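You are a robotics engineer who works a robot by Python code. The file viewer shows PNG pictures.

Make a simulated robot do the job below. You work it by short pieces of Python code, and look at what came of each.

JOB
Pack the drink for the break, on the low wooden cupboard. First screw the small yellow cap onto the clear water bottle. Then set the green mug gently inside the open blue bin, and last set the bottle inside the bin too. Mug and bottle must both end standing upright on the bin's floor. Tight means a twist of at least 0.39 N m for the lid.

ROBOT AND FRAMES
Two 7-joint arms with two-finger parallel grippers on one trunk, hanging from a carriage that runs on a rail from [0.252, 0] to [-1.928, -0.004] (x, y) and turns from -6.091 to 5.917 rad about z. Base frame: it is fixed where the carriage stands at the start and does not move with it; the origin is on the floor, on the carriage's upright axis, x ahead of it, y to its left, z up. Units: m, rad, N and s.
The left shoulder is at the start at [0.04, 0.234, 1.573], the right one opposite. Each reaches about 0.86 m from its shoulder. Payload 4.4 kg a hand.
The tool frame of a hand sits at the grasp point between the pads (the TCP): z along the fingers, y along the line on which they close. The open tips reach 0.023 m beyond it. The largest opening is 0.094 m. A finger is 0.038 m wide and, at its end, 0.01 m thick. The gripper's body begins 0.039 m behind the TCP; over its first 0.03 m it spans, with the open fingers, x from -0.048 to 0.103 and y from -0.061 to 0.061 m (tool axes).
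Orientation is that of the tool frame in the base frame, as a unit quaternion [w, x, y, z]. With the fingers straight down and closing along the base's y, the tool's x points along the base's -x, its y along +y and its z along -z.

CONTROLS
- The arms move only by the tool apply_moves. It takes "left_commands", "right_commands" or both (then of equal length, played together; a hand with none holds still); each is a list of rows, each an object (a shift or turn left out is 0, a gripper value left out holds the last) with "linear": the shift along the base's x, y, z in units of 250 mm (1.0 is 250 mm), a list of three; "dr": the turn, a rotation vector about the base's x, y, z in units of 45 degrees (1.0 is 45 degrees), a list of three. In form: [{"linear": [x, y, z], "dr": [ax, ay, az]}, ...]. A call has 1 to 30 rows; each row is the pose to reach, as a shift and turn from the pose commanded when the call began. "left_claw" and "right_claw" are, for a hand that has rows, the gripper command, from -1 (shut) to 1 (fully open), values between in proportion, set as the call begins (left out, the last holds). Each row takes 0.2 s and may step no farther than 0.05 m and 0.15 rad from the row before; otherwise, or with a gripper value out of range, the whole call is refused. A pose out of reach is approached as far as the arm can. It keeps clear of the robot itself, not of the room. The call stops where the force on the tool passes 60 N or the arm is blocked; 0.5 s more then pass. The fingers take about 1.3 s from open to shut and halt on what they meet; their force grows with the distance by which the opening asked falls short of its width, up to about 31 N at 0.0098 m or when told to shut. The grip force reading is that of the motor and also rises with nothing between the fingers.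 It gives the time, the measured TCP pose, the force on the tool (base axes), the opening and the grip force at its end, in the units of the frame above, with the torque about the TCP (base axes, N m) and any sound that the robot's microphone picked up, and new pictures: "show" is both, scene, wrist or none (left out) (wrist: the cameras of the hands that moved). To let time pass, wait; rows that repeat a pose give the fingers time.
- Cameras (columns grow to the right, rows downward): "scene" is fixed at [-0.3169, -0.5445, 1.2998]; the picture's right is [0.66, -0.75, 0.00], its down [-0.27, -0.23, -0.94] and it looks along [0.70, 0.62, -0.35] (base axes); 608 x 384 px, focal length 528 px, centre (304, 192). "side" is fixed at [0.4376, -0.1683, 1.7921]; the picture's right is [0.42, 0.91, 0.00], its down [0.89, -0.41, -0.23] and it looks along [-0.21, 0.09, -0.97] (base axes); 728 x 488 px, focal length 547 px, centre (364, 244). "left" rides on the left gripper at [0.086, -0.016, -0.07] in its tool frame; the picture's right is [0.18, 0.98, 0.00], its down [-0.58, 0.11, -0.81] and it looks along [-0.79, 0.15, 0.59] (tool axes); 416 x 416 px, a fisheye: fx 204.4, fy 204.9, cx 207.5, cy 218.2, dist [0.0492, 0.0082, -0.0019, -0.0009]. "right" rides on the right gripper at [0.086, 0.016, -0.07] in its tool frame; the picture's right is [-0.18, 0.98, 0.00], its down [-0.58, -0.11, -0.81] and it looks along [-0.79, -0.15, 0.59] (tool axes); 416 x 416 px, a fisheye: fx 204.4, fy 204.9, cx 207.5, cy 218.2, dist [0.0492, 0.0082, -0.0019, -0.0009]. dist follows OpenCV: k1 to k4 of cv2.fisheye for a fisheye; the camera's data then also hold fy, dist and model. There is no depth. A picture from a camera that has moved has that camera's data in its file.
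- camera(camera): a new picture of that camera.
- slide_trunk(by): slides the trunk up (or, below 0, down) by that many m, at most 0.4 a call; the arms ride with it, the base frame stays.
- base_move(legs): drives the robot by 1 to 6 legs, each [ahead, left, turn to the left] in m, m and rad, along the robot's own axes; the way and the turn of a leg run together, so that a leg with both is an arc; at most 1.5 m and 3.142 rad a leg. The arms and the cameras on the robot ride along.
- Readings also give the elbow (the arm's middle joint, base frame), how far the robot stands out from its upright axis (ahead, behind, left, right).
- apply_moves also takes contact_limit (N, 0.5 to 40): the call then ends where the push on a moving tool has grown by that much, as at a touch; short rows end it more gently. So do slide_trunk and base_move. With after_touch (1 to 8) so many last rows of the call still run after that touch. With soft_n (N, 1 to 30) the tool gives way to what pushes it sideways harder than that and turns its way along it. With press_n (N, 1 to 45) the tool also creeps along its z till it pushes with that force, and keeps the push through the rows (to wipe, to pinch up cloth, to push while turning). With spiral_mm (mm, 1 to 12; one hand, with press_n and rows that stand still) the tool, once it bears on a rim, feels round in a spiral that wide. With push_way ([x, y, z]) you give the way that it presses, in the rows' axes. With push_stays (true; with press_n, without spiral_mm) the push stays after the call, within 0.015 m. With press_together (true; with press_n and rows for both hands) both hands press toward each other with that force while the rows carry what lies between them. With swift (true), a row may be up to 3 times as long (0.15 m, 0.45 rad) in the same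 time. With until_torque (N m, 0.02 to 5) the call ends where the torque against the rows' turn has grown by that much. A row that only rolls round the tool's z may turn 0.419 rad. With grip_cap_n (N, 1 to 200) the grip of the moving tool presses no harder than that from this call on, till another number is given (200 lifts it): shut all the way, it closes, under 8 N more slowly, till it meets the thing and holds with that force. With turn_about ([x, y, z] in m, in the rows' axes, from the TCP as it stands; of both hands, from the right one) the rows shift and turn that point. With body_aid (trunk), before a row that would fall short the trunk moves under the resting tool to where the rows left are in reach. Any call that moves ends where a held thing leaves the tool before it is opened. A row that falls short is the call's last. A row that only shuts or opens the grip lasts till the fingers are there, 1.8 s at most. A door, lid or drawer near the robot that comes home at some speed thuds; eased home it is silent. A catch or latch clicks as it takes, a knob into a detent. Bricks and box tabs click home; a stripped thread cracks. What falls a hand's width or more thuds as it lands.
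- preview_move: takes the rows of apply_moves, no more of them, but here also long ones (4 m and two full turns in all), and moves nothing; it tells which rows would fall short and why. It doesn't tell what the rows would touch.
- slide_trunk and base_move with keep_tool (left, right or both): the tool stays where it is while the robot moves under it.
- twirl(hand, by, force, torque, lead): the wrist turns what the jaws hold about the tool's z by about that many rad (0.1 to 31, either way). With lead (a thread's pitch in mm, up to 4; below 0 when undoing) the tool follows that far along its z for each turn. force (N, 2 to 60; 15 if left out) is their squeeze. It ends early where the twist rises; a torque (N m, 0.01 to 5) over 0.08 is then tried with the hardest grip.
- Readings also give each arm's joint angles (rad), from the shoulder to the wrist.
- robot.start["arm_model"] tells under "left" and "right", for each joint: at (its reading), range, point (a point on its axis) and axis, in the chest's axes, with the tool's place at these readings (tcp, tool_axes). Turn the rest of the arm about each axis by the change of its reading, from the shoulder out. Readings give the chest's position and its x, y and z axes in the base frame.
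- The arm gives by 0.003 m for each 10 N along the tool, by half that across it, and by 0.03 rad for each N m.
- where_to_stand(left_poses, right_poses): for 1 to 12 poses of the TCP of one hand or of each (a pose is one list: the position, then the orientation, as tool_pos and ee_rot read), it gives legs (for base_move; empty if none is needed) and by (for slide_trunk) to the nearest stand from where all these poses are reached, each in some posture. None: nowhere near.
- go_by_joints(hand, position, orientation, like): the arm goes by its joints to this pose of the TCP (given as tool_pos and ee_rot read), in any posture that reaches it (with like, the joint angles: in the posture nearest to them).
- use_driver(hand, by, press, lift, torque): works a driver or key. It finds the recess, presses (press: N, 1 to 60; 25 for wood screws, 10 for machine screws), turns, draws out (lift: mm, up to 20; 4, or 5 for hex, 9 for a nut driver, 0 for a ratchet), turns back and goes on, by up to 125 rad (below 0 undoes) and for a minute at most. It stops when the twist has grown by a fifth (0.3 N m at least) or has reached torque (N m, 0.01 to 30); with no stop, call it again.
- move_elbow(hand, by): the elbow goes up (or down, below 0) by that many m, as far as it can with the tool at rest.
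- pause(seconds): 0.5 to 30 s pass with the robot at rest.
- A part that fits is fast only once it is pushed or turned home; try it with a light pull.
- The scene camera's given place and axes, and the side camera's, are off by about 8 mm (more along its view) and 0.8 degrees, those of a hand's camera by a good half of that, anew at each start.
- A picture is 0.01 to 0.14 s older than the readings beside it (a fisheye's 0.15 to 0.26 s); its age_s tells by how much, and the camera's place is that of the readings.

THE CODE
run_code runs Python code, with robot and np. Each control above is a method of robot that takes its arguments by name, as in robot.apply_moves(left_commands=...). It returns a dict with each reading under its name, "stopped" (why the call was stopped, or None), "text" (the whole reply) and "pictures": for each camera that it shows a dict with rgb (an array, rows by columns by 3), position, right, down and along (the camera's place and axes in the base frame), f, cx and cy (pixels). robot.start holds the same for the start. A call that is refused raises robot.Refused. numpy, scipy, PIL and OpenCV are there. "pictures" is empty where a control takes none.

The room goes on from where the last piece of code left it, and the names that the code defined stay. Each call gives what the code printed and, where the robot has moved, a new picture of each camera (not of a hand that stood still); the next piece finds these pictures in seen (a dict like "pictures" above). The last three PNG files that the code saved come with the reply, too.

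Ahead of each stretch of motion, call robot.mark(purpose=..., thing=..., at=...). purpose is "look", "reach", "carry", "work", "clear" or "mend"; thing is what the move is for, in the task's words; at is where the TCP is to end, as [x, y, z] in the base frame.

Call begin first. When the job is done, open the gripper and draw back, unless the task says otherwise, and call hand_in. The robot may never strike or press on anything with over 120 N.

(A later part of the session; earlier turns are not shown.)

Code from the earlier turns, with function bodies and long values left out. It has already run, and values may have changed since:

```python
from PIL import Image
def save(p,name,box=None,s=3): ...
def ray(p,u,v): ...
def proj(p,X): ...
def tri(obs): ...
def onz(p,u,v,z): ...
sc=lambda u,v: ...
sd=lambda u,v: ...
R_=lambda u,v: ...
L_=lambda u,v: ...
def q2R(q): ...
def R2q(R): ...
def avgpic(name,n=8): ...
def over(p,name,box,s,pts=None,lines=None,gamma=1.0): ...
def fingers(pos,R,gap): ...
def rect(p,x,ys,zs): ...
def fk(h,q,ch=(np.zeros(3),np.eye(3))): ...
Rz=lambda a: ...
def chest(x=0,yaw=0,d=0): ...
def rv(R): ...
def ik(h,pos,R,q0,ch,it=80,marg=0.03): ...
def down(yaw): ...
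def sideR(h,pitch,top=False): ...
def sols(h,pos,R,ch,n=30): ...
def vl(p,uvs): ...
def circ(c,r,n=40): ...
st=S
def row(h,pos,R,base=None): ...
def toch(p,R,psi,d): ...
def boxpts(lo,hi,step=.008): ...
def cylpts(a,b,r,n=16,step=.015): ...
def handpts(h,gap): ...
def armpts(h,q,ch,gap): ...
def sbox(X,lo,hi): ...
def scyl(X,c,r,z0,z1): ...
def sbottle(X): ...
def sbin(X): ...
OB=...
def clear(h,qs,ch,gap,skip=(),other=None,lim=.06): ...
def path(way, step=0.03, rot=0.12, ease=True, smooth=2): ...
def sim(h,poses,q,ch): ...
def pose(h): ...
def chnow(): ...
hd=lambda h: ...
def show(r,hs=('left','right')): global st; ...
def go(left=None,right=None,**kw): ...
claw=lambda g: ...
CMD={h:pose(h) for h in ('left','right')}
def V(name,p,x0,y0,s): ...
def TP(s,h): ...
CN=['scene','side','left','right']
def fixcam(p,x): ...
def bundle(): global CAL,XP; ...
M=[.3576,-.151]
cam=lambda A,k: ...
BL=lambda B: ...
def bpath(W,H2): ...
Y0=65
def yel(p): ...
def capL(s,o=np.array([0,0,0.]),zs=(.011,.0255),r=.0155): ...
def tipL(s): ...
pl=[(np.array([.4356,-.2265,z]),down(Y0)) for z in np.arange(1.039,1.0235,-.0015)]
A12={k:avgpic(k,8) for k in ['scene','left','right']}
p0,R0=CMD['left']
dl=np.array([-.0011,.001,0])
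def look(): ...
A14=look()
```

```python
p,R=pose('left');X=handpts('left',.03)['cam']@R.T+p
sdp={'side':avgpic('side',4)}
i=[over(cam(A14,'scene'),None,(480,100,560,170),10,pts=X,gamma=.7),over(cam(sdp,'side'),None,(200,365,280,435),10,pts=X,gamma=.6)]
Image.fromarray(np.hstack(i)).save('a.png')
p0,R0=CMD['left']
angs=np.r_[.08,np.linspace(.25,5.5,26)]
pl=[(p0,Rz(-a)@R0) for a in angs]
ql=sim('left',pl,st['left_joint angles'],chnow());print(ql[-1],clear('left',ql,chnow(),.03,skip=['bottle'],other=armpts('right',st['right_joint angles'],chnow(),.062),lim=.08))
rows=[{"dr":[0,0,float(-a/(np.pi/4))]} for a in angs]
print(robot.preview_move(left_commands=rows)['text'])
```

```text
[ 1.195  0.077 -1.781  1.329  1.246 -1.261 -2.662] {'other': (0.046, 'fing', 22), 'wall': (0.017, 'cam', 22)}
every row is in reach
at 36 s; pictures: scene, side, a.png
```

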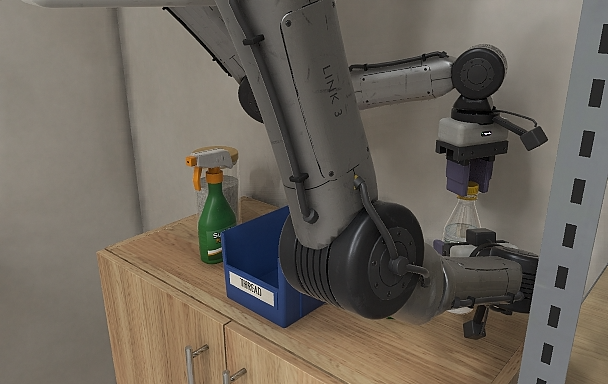

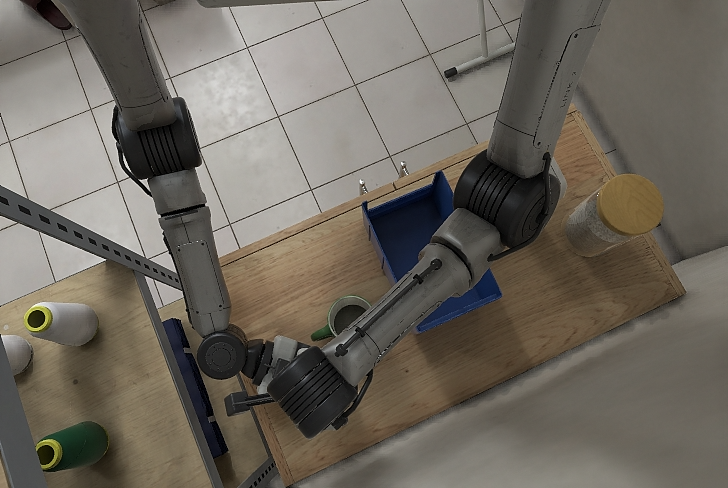

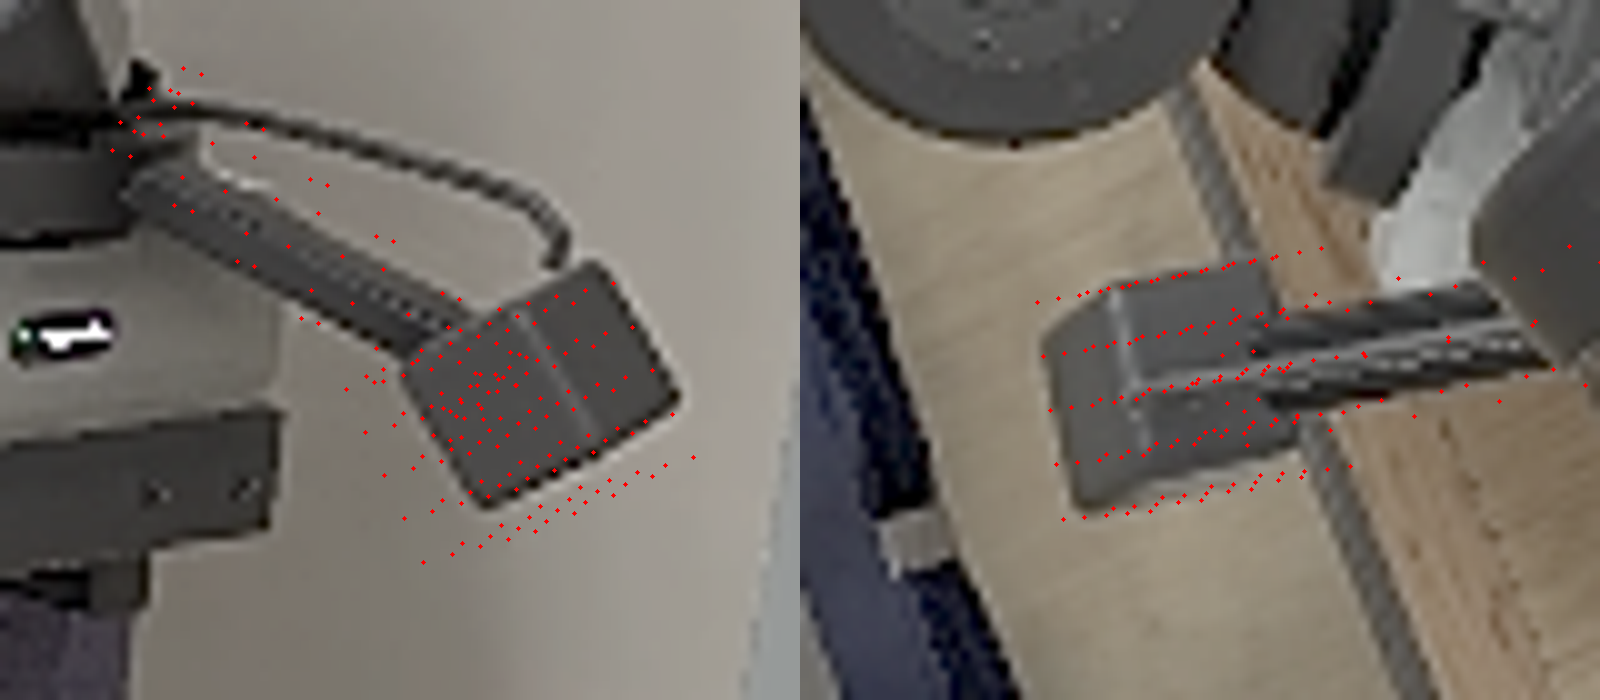

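```python
robot.mark(purpose='work',thing='small yellow cap',at=[.4334,-.2255,1.026])
show(robot.apply_moves(left_commands=rows,press_n=4,until_torque=0.3));CMD['left']=pose('left')
yawof=lambda R:np.degrees(np.arctan2(-R[1,0],-R[0,0]))
print('yaw',yawof(pose('left')[1]))
A15=look();S15=st
Image.fromarray(np.hstack([A14['right']['rgb'],A15['right']['rgb']])).resize((1664,832)).save('b.png')
```

```text
t 41.1 stopped stopped in row 24 (left hand): the torque grew by the amount asked; the commanded pose is now the measured one chest [-0.0004, 0.0011, 1.4437] [0.0042, 0.0024, -0.359]
  left tool_pos=[0.4341, -0.2252, 1.0268] ee_rot=[-0.003, 0.995, -0.098, -0.002] force=[1.2, -0.1, 0.7] torque=[0.04, -0.05, -0.37] finger_gap=0.0306 grip_force=31.1 joint angles=[1.077, 0.089, -1.606, 1.321, 1.108, -1.388, -1.695] elbow=[0.4322, 0.0923, 1.2658]
  right tool_pos=[0.4291, -0.2328, 0.9034] ee_rot=[0.555, -0.32, 0.726, 0.249] force=[-0.6, -0.8, -4.9] torque=[-0.07, 0.04, 0.41] finger_gap=0.0614 grip_force=16.5 joint angles=[0.166, 0.106, -0.26, 1.107, 1.627, -0.958, -1.784] elbow=[0.031, -0.2959, 1.0808]
   ["left joints allow a turn about the tool's z of: [1.396, -5.236]", 'stops so far: 1', 'stopped in row 24 (left hand): the torque grew by the amount asked; the commanded pose is now the measured one']
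yaw 168.75061031560077
at 41 s; pictures: scene, left, side, a.png, b.png
```

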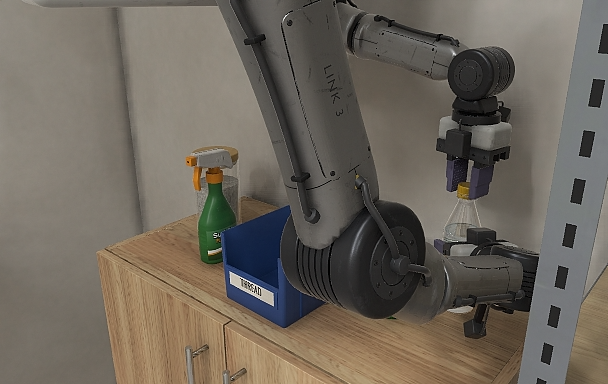

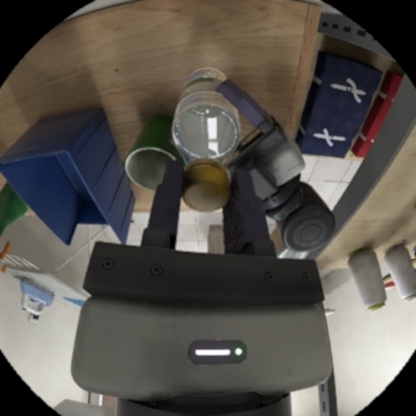

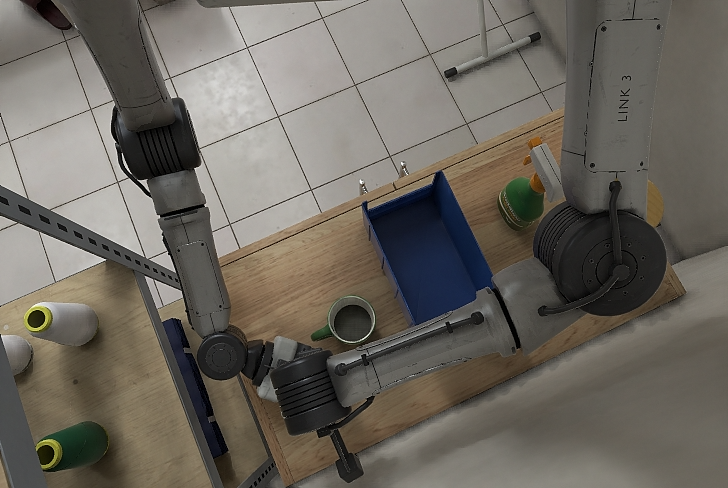

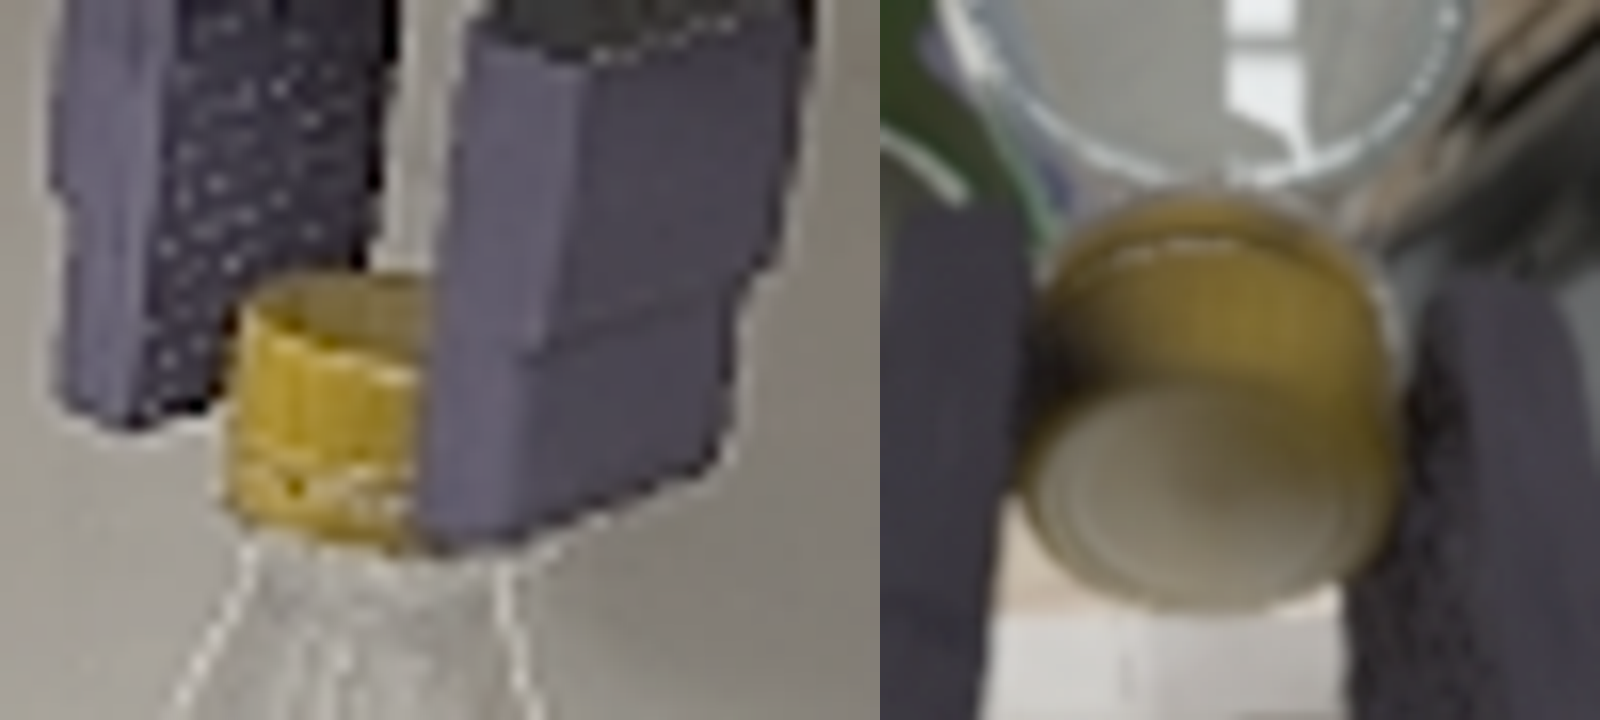

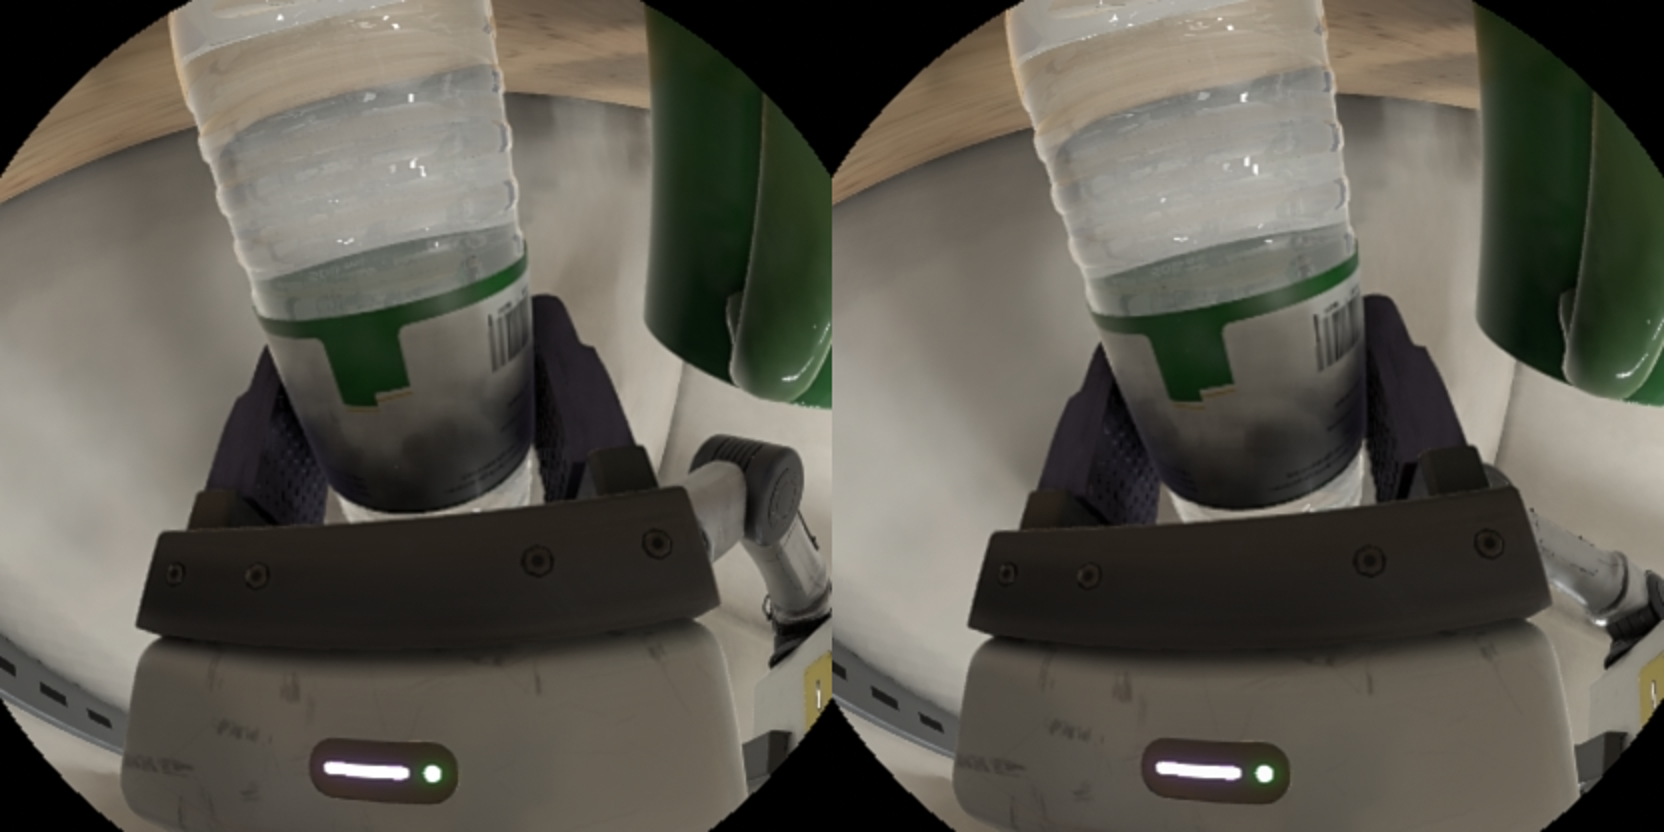

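```python
tr=lambda A:[{"dr":[0,0,float(-a/(np.pi/4))]} for a in A]
show(robot.apply_moves(left_commands=tr(np.arange(1,26)*.02),press_n=3,until_torque=0.55));CMD['left']=pose('left')
print('yaw',yawof(pose('left')[1]))
```

```text
t 42.9 stopped stopped in row 5 (left hand): the torque grew by the amount asked; the commanded pose is now the measured one chest [-0.0004, 0.0012, 1.4437] [0.0042, 0.0024, -0.359]
  left tool_pos=[0.4342, -0.225, 1.0267] ee_rot=[-0.003, 0.993, -0.121, 0.0] force=[0.8, -0.1, 0.3] torque=[0.09, -0.01, 0.11] finger_gap=0.0306 grip_force=31.3 joint angles=[1.079, 0.089, -1.611, 1.321, 1.112, -1.384, -1.738] elbow=[0.428, 0.0903, 1.263]
  right tool_pos=[0.4274, -0.2328, 0.9048] ee_rot=[0.56, -0.308, 0.73, 0.242] force=[-0.1, -0.4, -5.8] torque=[-0.03, 0.03, -0.13] finger_gap=0.0614 grip_force=16.9 joint angles=[0.15, 0.099, -0.251, 1.124, 1.621, -0.93, -1.775] elbow=[0.0247, -0.2881, 1.0818]
   ["left joints allow a turn about the tool's z of: [1.222, -5.236]", 'stops so far: 1', 'stopped in row 5 (left hand): the torque grew by the amount asked; the commanded pose is now the measured one']
yaw 166.10530242947306
at 43 s; pictures: scene, side
```

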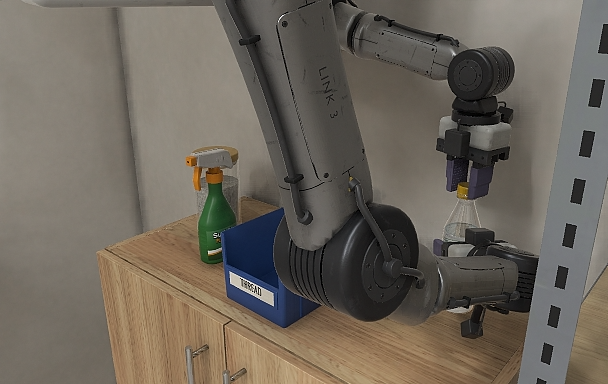

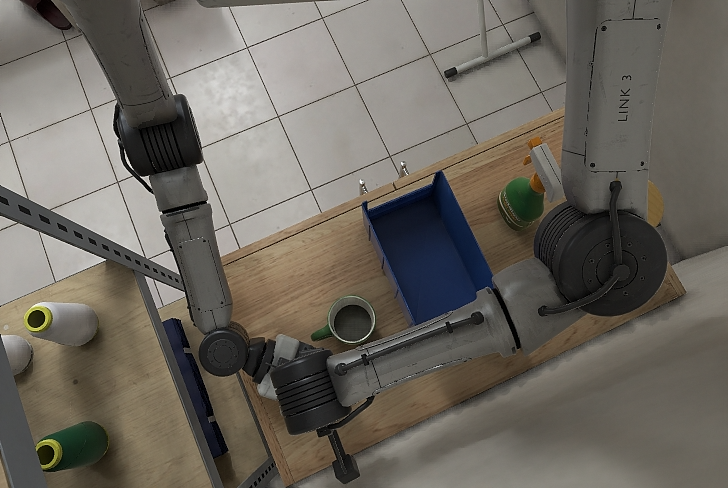

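```python
for k in range(6):
    tq=st['left_torque'][2]
    if tq>=.52: break
    a=.05 if k==0 else float(np.clip((.57-tq)/max(slope,1.0),.02,.12))
    show(robot.apply_moves(left_commands=tr(np.linspace(0,a,4)[1:])));CMD['left']=(CMD['left'][0],Rz(-a)@CMD['left'][1])
    slope=(st['left_torque'][2]-tq)/a;print('a',a,'slope',slope,'yaw',yawof(pose('left')[1]))
    if st['stopped'] or slope<.2: break
A16=look();S16=st
Image.fromarray(np.hstack([A14['right']['rgb'],A16['right']['rgb']])).resize((1664,832)).save('b.png')
```

```text
t 43.9 stopped None chest [-0.0005, 0.0013, 1.4437] [0.0042, 0.0024, -0.359]
  left tool_pos=[0.4344, -0.2254, 1.0267] ee_rot=[0.0, 0.99, -0.141, -0.001] force=[0.1, -2.2, 0.6] torque=[-0.18, 0.03, 0.59] finger_gap=0.0306 grip_force=31.0 joint angles=[1.082, 0.089, -1.614, 1.321, 1.115, -1.377, -1.782] elbow=[0.4305, 0.0926, 1.2625]
  right tool_pos=[0.4279, -0.2328, 0.9048] ee_rot=[0.56, -0.307, 0.731, 0.241] force=[0.5, 1.4, -4.9] torque=[-0.07, 0.01, -0.61] finger_gap=0.0614 grip_force=16.4 joint angles=[0.152, 0.099, -0.251, 1.122, 1.623, -0.929, -1.775] elbow=[0.0247, -0.2881, 1.0818]
   ["left joints allow a turn about the tool's z of: [1.222, -5.411]", 'stops so far: 1']
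a 0.05 slope 9.6 yaw 163.788396839629
at 44 s; pictures: scene, side, a.png, b.png
```

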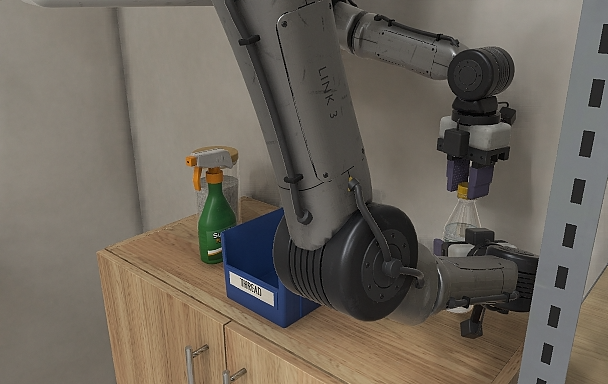

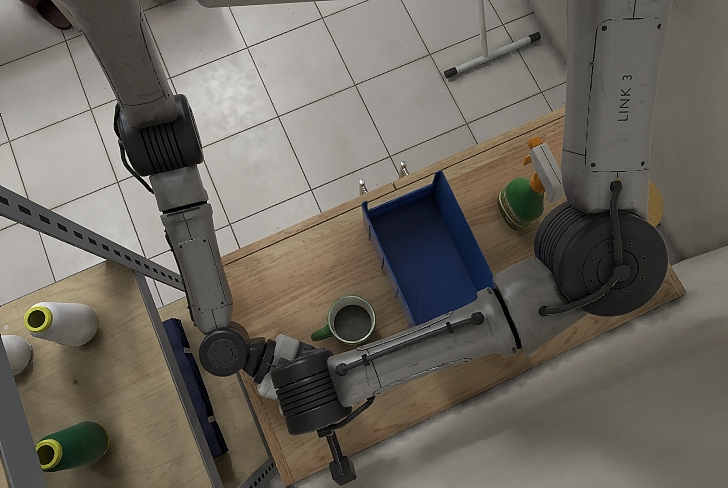

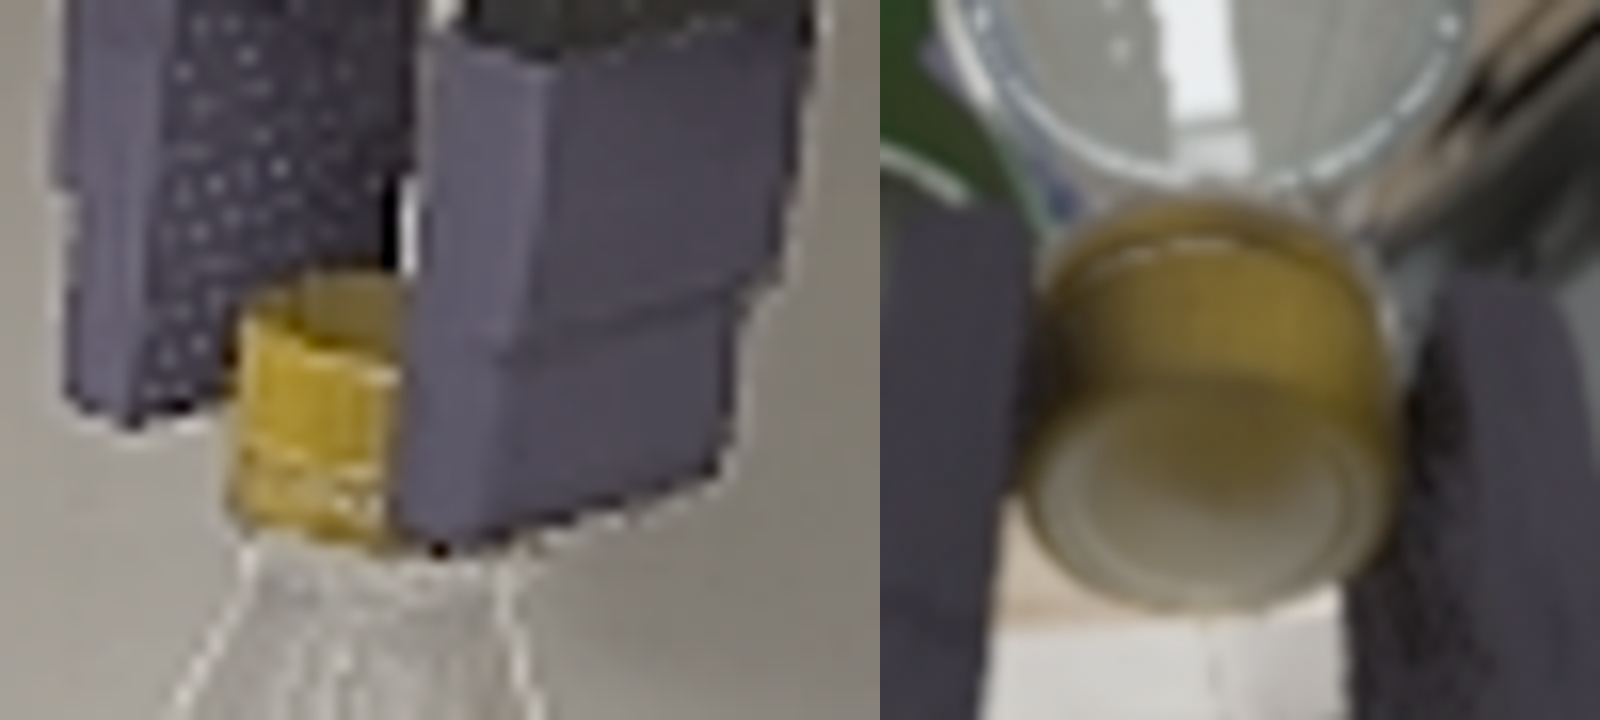

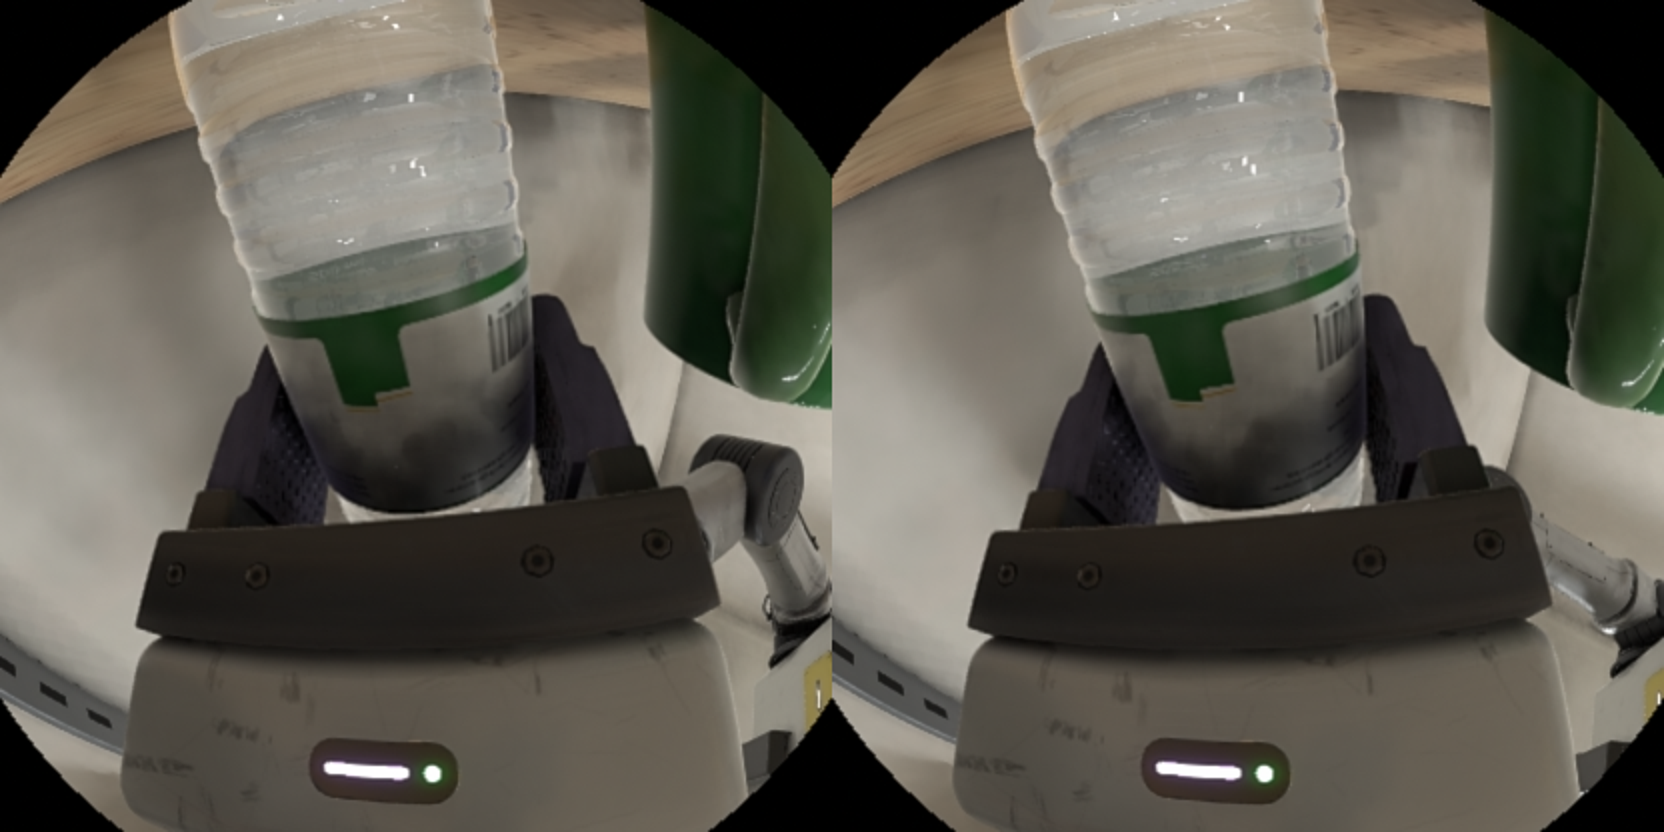

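```python
B=[.434,-.2255];ch=chnow()
def sbin(X):
    Y=(X-[.3086,.0136,0])@Rz(-.0215)
    return np.min([sbox(Y,[-.116,-.074,.797],[.116,-.069,.923]),sbox(Y,[-.116,.069,.797],[.116,.074,.923]),sbox(Y,[.104,-.074,.797],[.116,.074,.923]),sbox(Y,[-.116,-.074,.797],[-.111,.074,.868]),
       sbox(Y,[-.116,-.074,.797],[-.111,-.06,.923]),sbox(Y,[-.116,.06,.797],[-.111,.074,.923])],0)
OB['bin']=sbin
pL,RL=CMD['left'];pR,RR=pose('right')
l1=[CMD['left']]*2+path([CMD['left'],(pL+[-.003,.003,.035],down(-190)),([.40,-.185,1.07],down(-130)),(M+[1.04],down(-60))],.025,.14,smooth=1)
r2=[CMD['right']]*3+path([(pR,RR),(pR-.02*hd(40)+[0,0,.02],sideR(44,15)),([.375,-.275,.965],sideR(32,15)),([.325,-.315,.99],sideR(14,15))],.022,smooth=1)
l2=path([(M+[1.04],down(-60)),(M+[.884],down(-60))])
MP=[.279,.024];BP=[.364,-.005]
l3=path([(M+[.884],down(-60)),(M+[1.04],down(-60)),(MP+[1.04],down(-110)),(MP+[.888],down(-110))],smooth=1)
l4=path([(MP+[.888],down(-110)),(MP+[1.0],down(-110)),([.39,-.15,1.07],down(-105)),(B+[1.06],down(-100)),(B+[1.026],down(-100))],smooth=1)
l5=path([(B+[1.026],down(-100)),(B+[1.18],down(-100)),(BP+[1.18],down(-100)),(BP+[1.03],down(-100))],smooth=1)
q=st['left_joint angles'];qr=sim('right',r2,st['right_joint angles'],ch)
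oR0=armpts('right',st['right_joint angles'],ch,.062);oR=armpts('right',qr[-1],ch,.094)
for n,l,g,o in [('l1',l1,.094,oR0),('l2',l2,.094,oR),('l3',l3,.094,oR),('l4',l4,.094,oR),('l5',l5,.05,oR)]:
    ql=sim('left',l,q,ch);q=ql[-1];print(n,len(l),q,np.max(np.abs(ql),0),fk('left',q,ch)[2][3],'\n   ',clear('left',ql,ch,g,other=o))
    if n=='l1': print('r2',len(r2),qr[-1],clear('right',qr,ch,.094,other=armpts('left',q,ch,.094)))
```

```text
l1 22 [ 0.714  0.236 -1.27   1.769  0.758 -1.741  0.639] [1.107 0.236 1.617 1.769 1.124 1.741 1.789] [0.374 0.174 1.169] 
    {'bottle': (0.02, 'fing', 14), 'other': (0.035, 'fing', 1), 'wall': (0.016, 'cam', 0)}
r2 13 [-0.288  0.184 -0.066  1.817  1.299 -0.528 -1.222] {'mug': (0.004, 'fing', 2), 'bottle': (0.009, 'body', 0), 'top': (0.012, 'cam', 0), 'shelf': (0.022, 'wrist', 9), 'post': (0.034, 'wrist', 12), 'other': (0.047, 'fing', 8)}
l2 8 [ 0.59   0.167 -1.368  1.353  0.624 -1.369  0.494] [0.706 0.235 1.368 1.752 0.747 1.721 0.631] [0.33  0.162 1.136] 
    {'other': (0.056, 'fing', 3), 'bottle': (0.023, 'body', 6), 'bin': (0.023, 'cam', 7), 'mug': (0.007, 'fing', 7), 'spray': (0.039, 'elbow', 7)}
l3 20 [ 0.553  0.605 -1.642  1.889  0.534 -1.292 -0.085] [0.709 0.677 1.642 2.29  0.778 1.74  0.627] [0.343 0.323 1.165] 
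    {'bin': (0.021, 'fing', 19), 'mug': (0.007, 'fing', 1), 'bottle': (0.023, 'body', 0), 'other': (0.056, 'fing', 4), 'spray': (0.026, 'cam', 19)}
l4 18 [ 0.927  0.076 -1.381  1.316  0.918 -1.522 -0.194] [0.953 0.665 1.638 2.198 0.948 1.655 0.194] [0.403 0.098 1.223] 
    {'bin': (0.022, 'fing', 1), 'spray': (0.031, 'cam', 0), 'bottle': (0.027, 'fing', 13), 'other': (0.042, 'fing', 17)}
l5 20 [ 0.705  0.645 -1.363  2.081  0.816 -1.594 -0.035] [1.088 0.655 1.375 2.307 1.137 1.884 0.185] [0.387 0.321 1.206] 
    {'bottle': (0.01, 'fing', 0), 'wall': (0.049, 'elbow', 8)}
at 44 s; pictures: none, as the robot has not moved
```

```python
CMD['right']=pose('right');pR,RR=CMD['right']
r1=[(pR,RR)]*3+[(pR-[0,0,z],RR) for z in (.0006,.0012,.0016)]
l1=[CMD['left']]*3+path([CMD['left'],(pL+[-.003,.003,.035],down(-190)),([.40,-.18,1.07],down(-130)),([M[0],M[1]+.01,1.05],down(-60))],.025,.135,smooth=1)
t=robot.preview_move(left_commands=[row('left',*p,CMD['left']) for p in l1])['text'];print(t);assert 'every row' in t
robot.mark(purpose='clear',thing='small yellow cap',at=[M[0],M[1]+.01,1.05])
go(left=l1,right=r1,left_claw=1)
A17={k:avgpic(k,8) for k in CN};S17=st
over(cam(A17,'scene'),'a.png',(443,170,493,215),18,gamma=.8)
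pR,RR=CMD['right']
r2=[CMD['right']]*3+path([(pR,RR),(pR-.008*hd(46)+[.002,-.002,.03],sideR(45,15)),([.40,-.256,.975],sideR(33,15)),([.345,-.305,1.0],sideR(8,15))],.022,smooth=1)
qr=sim('right',r2,st['right_joint angles'],ch)
print('r2',len(r2),qr[-1],clear('right',qr,ch,.078,other=armpts('left',st['left_joint angles'],ch,.094),lim=.08))
oR=armpts('right',qr[-1],ch,.078);q=st['left_joint angles']
for n,l,g in [('l2',l2,.094),('l3',l3,.094),('l4',l4,.06),('l5',l5,.05)]:
    ql=sim('left',l,q,ch);q=ql[-1];print(n,clear('left',ql,ch,g,other=oR))
print('bottle lift vs right',min(np.hypot(*(X[:,:2]-B).T).min() for X in oR.values())-.032)
```

```text
every row is in reach
t 50.2 stopped None chest [-0.0004, 0.0012, 1.4445] [0.0042, 0.0024, -0.359]
  left tool_pos=[0.3581, -0.1399, 1.0489] ee_rot=[0.001, 0.501, 0.865, -0.001] force=[-0.1, -0.7, 0.7] torque=[0.02, -0.04, 0.03] finger_gap=0.0938 grip_force=0.1 joint angles=[0.702, 0.262, -1.248, 1.824, 0.757, -1.772, 0.639] elbow=[0.3734, 0.1868, 1.1696]
  right tool_pos=[0.4272, -0.2332, 0.9047] ee_rot=[0.562, -0.308, 0.729, 0.241] force=[-0.4, 0.6, 1.0] torque=[-0.05, 0.0, 0.01] finger_gap=0.0616 grip_force=16.4 joint angles=[0.152, 0.098, -0.248, 1.115, 1.628, -0.935, -1.789] elbow=[0.0247, -0.2881, 1.0818]
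   ["left joints allow a turn about the tool's z of: [4.014, -2.793]", "right joints allow a turn about the tool's z of: [5.236, -1.222]", 'stops so far: 1']
   err left [ 0.001  0.001 -0.001] [-0.003 -0.001 -0.003]
   err right [-0.001 -0.     0.002] [ 0.001 -0.006  0.002]
r2 13 [-0.274  0.085 -0.059  1.842  1.066 -0.485 -1.058] {'mug': (0.006, 'body', 0), 'bottle': (0.004, 'fing', 5), 'shelf': (0.034, 'wrist', 5), 'top': (0.013, 'cam', 2), 'post': (0.063, 'wrist', 12), 'other': (0.057, 'fing', 8)}
l2 {'other': (0.05, 'body', 3), 'bottle': (0.023, 'body', 6), 'spray': (0.038, 'elbow', 7), 'bin': (0.023, 'cam', 7), 'mug': (0.007, 'fing', 7)}
l3 {'bin': (0.021, 'fing', 19), 'mug': (0.007, 'fing', 1), 'bottle': (0.023, 'body', 0), 'other': (0.05, 'body', 1), 'spray': (0.026, 'cam', 19)}
l4 {'bin': (0.026, 'body', 0), 'spray': (0.031, 'cam', 0), 'bottle': (0.013, 'fing', 17), 'other': (0.03, 'fing', 17)}
l5 {'bottle': (0.01, 'fing', 0), 'other': (0.035, 'fing', 0), 'wall': (0.051, 'elbow', 8)}
bottle lift vs right 0.0423745181736289
at 50 s; pictures: scene, left, side, a.png
```

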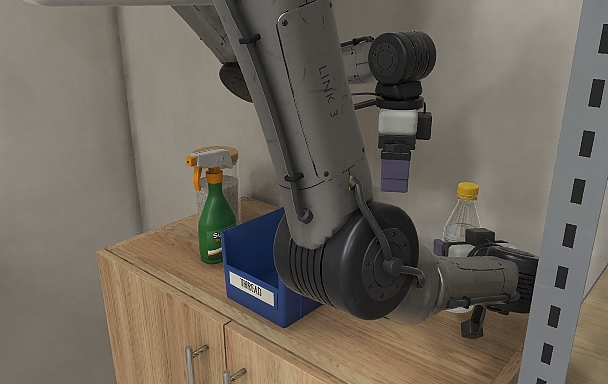

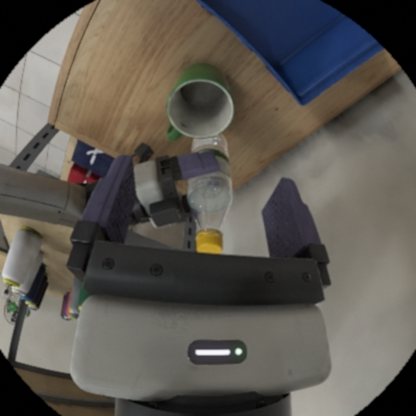

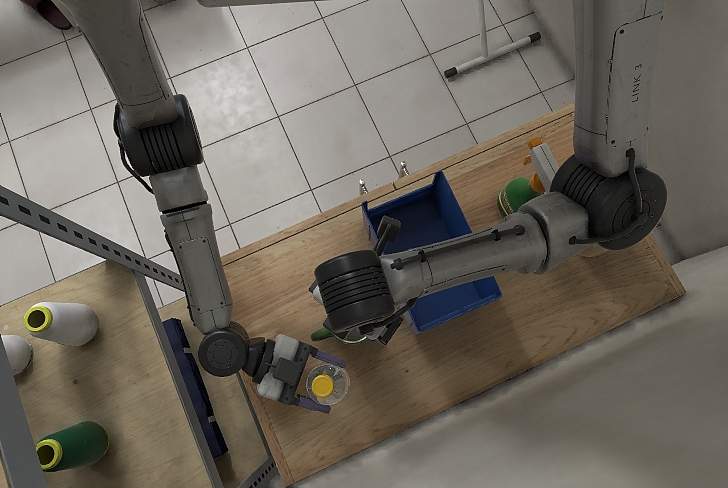

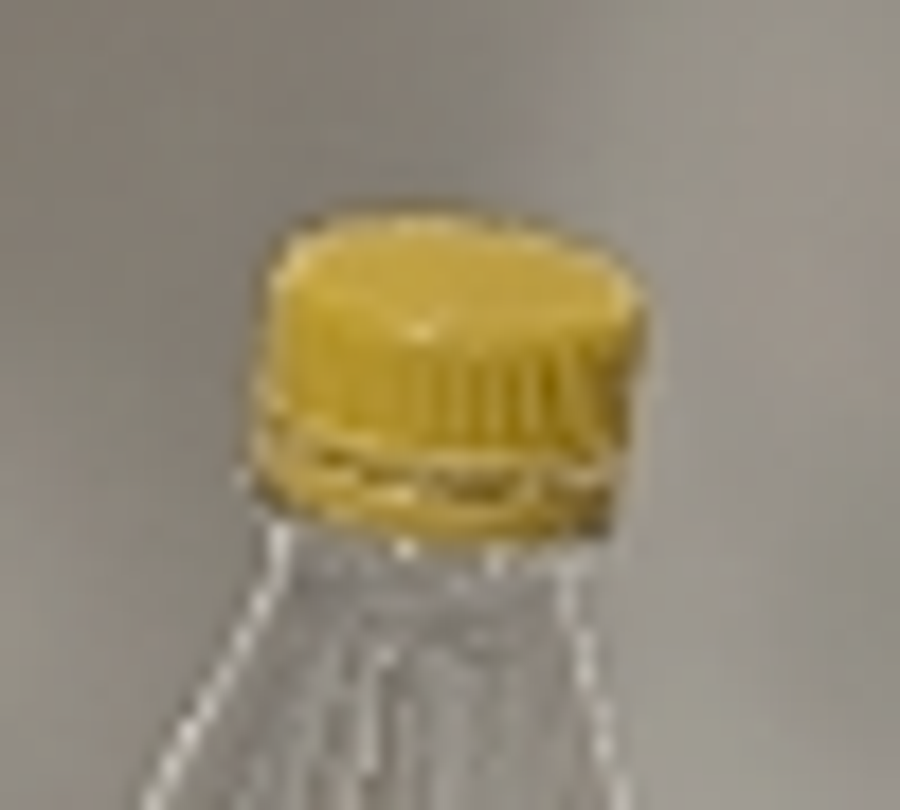

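```python
over(cam(A17,'left'),'a.png',(140,50,270,170),8,gamma=.8,lines=[circ(M+[.8935],.0398),circ(M+[.799],.038)])
r2=[CMD['right']]*4+path([(pR,RR),(pR-.008*hd(46)+[0,0,.03],sideR(45,15)),([.402,-.252,.975],sideR(33,15)),([.34,-.307,.995],sideR(8,15))],.022,smooth=1)
qr=sim('right',r2,st['right_joint angles'],ch)
print('r2',len(r2),qr[-1],clear('right',qr,ch,.08,other=armpts('left',st['left_joint angles'],ch,.094),lim=.08))
print(clear('right',qr,ch,.08,skip=[k for k in OB if k!='mug']),[OB['mug'](armpts('right',q,ch,.08)['fing']).min().round(3) for q in qr[:8]])
print(tri([(cam(A17,'scene'),443+457/18,170+275/18),(cam(A17,'side'),322.5,385.5)]))
over(cam(A17,'side'),'b.png',(280,310,380,420),8,gamma=.8,lines=[circ(B+[1.016],.0158)])
```

```text
r2 14 [-0.283  0.095 -0.058  1.833  1.104 -0.474 -1.091] {'mug': (0.006, 'body', 0), 'bottle': (0.007, 'fing', 0), 'shelf': (0.036, 'wrist', 6), 'top': (0.013, 'cam', 3), 'post': (0.058, 'wrist', 13), 'other': (0.055, 'fing', 9)}
{'mug': (0.006, 'body', 0)} [np.float64(0.007), np.float64(0.007), np.float64(0.007), np.float64(0.007), np.float64(0.012), np.float64(0.017), np.float64(0.027), np.float64(0.043)]
(array([ 0.433, -0.228,  1.017]), [0.0007, 0.0007])
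at 50 s; pictures: a.png, b.png
```

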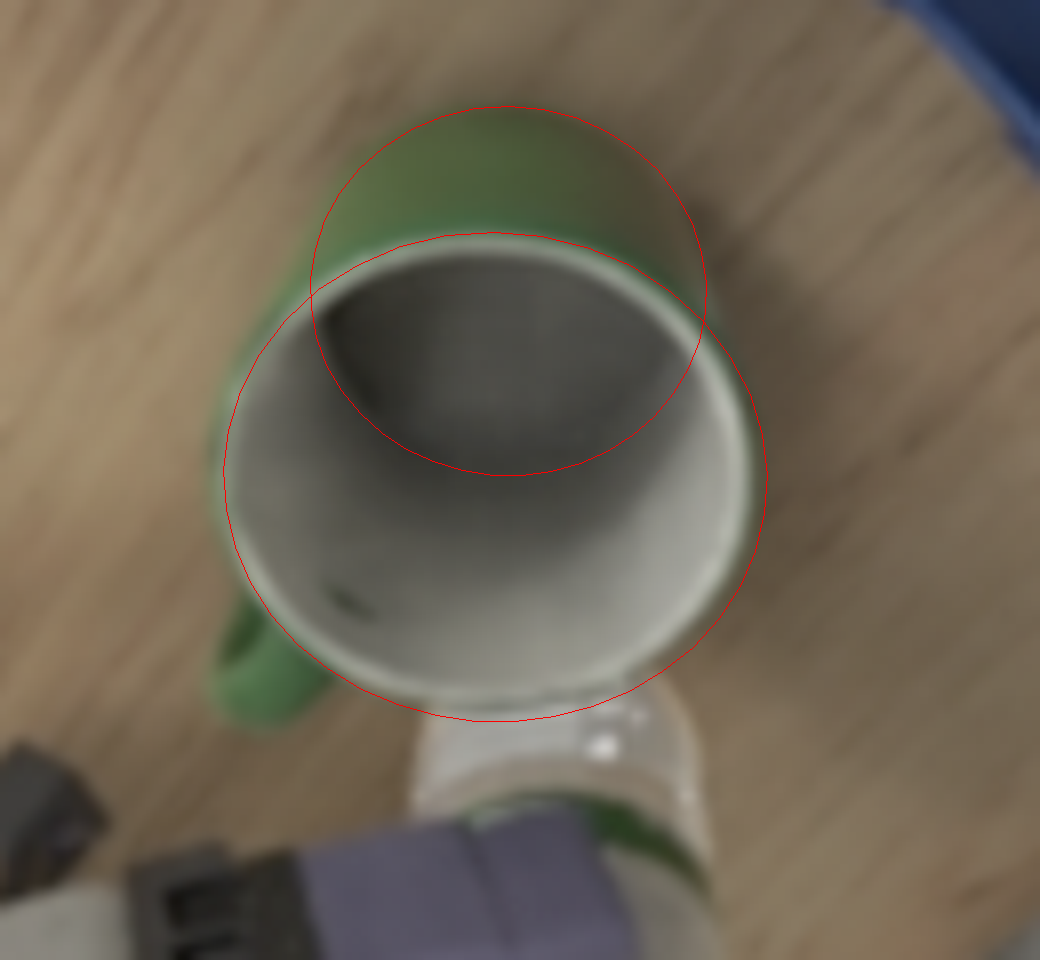

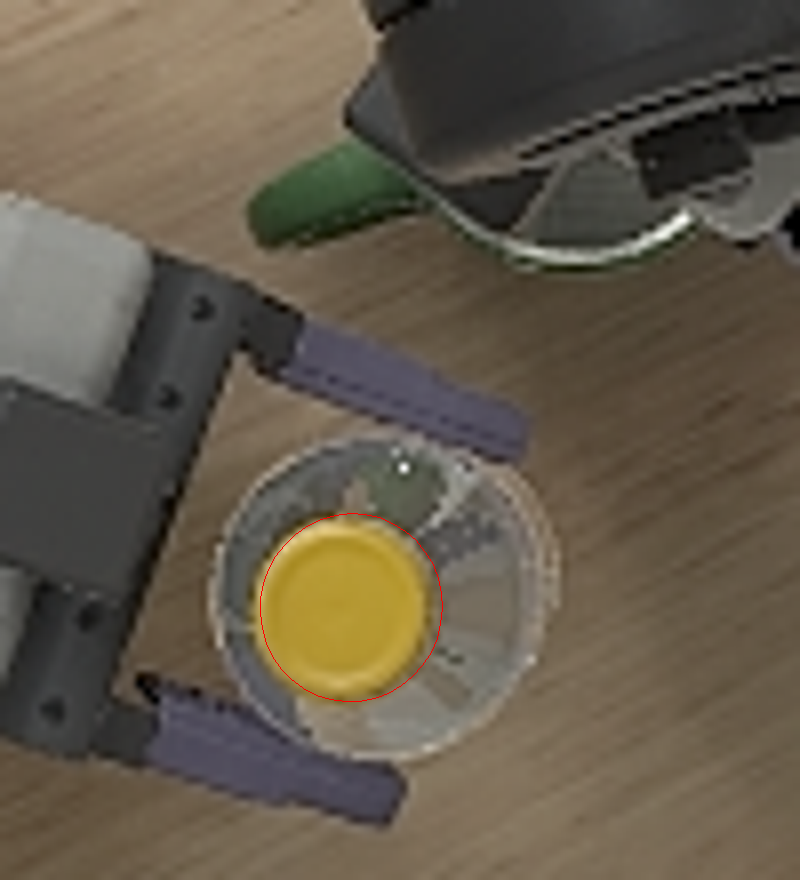

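```python
M=[.3565,-.1512]
robot.mark(purpose='clear',thing='clear water bottle',at=[.34,-.307,.995])
t=robot.preview_move(right_commands=[row('right',*p,CMD['right']) for p in r2])['text'];print(t);assert 'every row' in t
go(right=r2,right_claw=claw(.08))
assert st['stopped'] is None
l2=path([CMD['left'],(M+[.97],down(-60)),(M+[.883],down(-60))],.02,smooth=1)
ql=sim('left',l2,st['left_joint angles'],ch);c=clear('left',ql,ch,.094,other=armpts('right',st['right_joint angles'],ch,.08));print(c);assert c.get('other',(1,))[0]>.03
robot.mark(purpose='reach',thing='green mug',at=M+[.883])
go(left=l2)
A18={k:avgpic(k,6) for k in CN};S18=st
over(cam(A18,'left'),'a.png',(60,90,360,280),4,gamma=.8,lines=[circ(M+[.8935],.0398)])
```

```text
every row is in reach
t 54.3 stopped None chest [-0.0003, 0.001, 1.4445] [0.0042, 0.0024, -0.359]
  right tool_pos=[0.34, -0.3076, 0.9959] ee_rot=[0.607, -0.058, 0.791, 0.046] force=[-0.4, -0.2, -0.7] torque=[0.0, 0.0, 0.02] finger_gap=0.0805 grip_force=0.0 joint angles=[-0.283, 0.096, -0.059, 1.831, 1.114, -0.478, -1.098] elbow=[-0.127, -0.2373, 1.078]
   ["right joints allow a turn about the tool's z of: [1.047, -4.887]", 'stops so far: 1']
   err right [ 0.    -0.001  0.001] [0.002 0.    0.009]
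{'other': (0.05, 'body', 5), 'bottle': (0.024, 'body', 9), 'spray': (0.037, 'elbow', 10), 'bin': (0.022, 'cam', 10), 'mug': (0.007, 'fing', 10)}
t 56.8 stopped None chest [-0.0002, -0.0024, 1.4441] [0.0042, 0.0024, -0.359]
  left tool_pos=[0.3567, -0.1663, 0.9002] ee_rot=[-0.008, 0.496, 0.868, -0.035] force=[-2.8, -14.1, 34.7] torque=[-0.77, 1.82, 0.61] finger_gap=0.0938 grip_force=0.0 joint angles=[0.574, 0.166, -1.309, 1.384, 0.653, -1.379, 0.464] elbow=[0.3282, 0.1618, 1.1349]
   ["left joints allow a turn about the tool's z of: [4.014, -3.142]", 'stops so far: 1']
   err left [ 0.    -0.015  0.017] [-0.053  0.049  0.009]
at 57 s; pictures: scene, right, left, side, a.png
```

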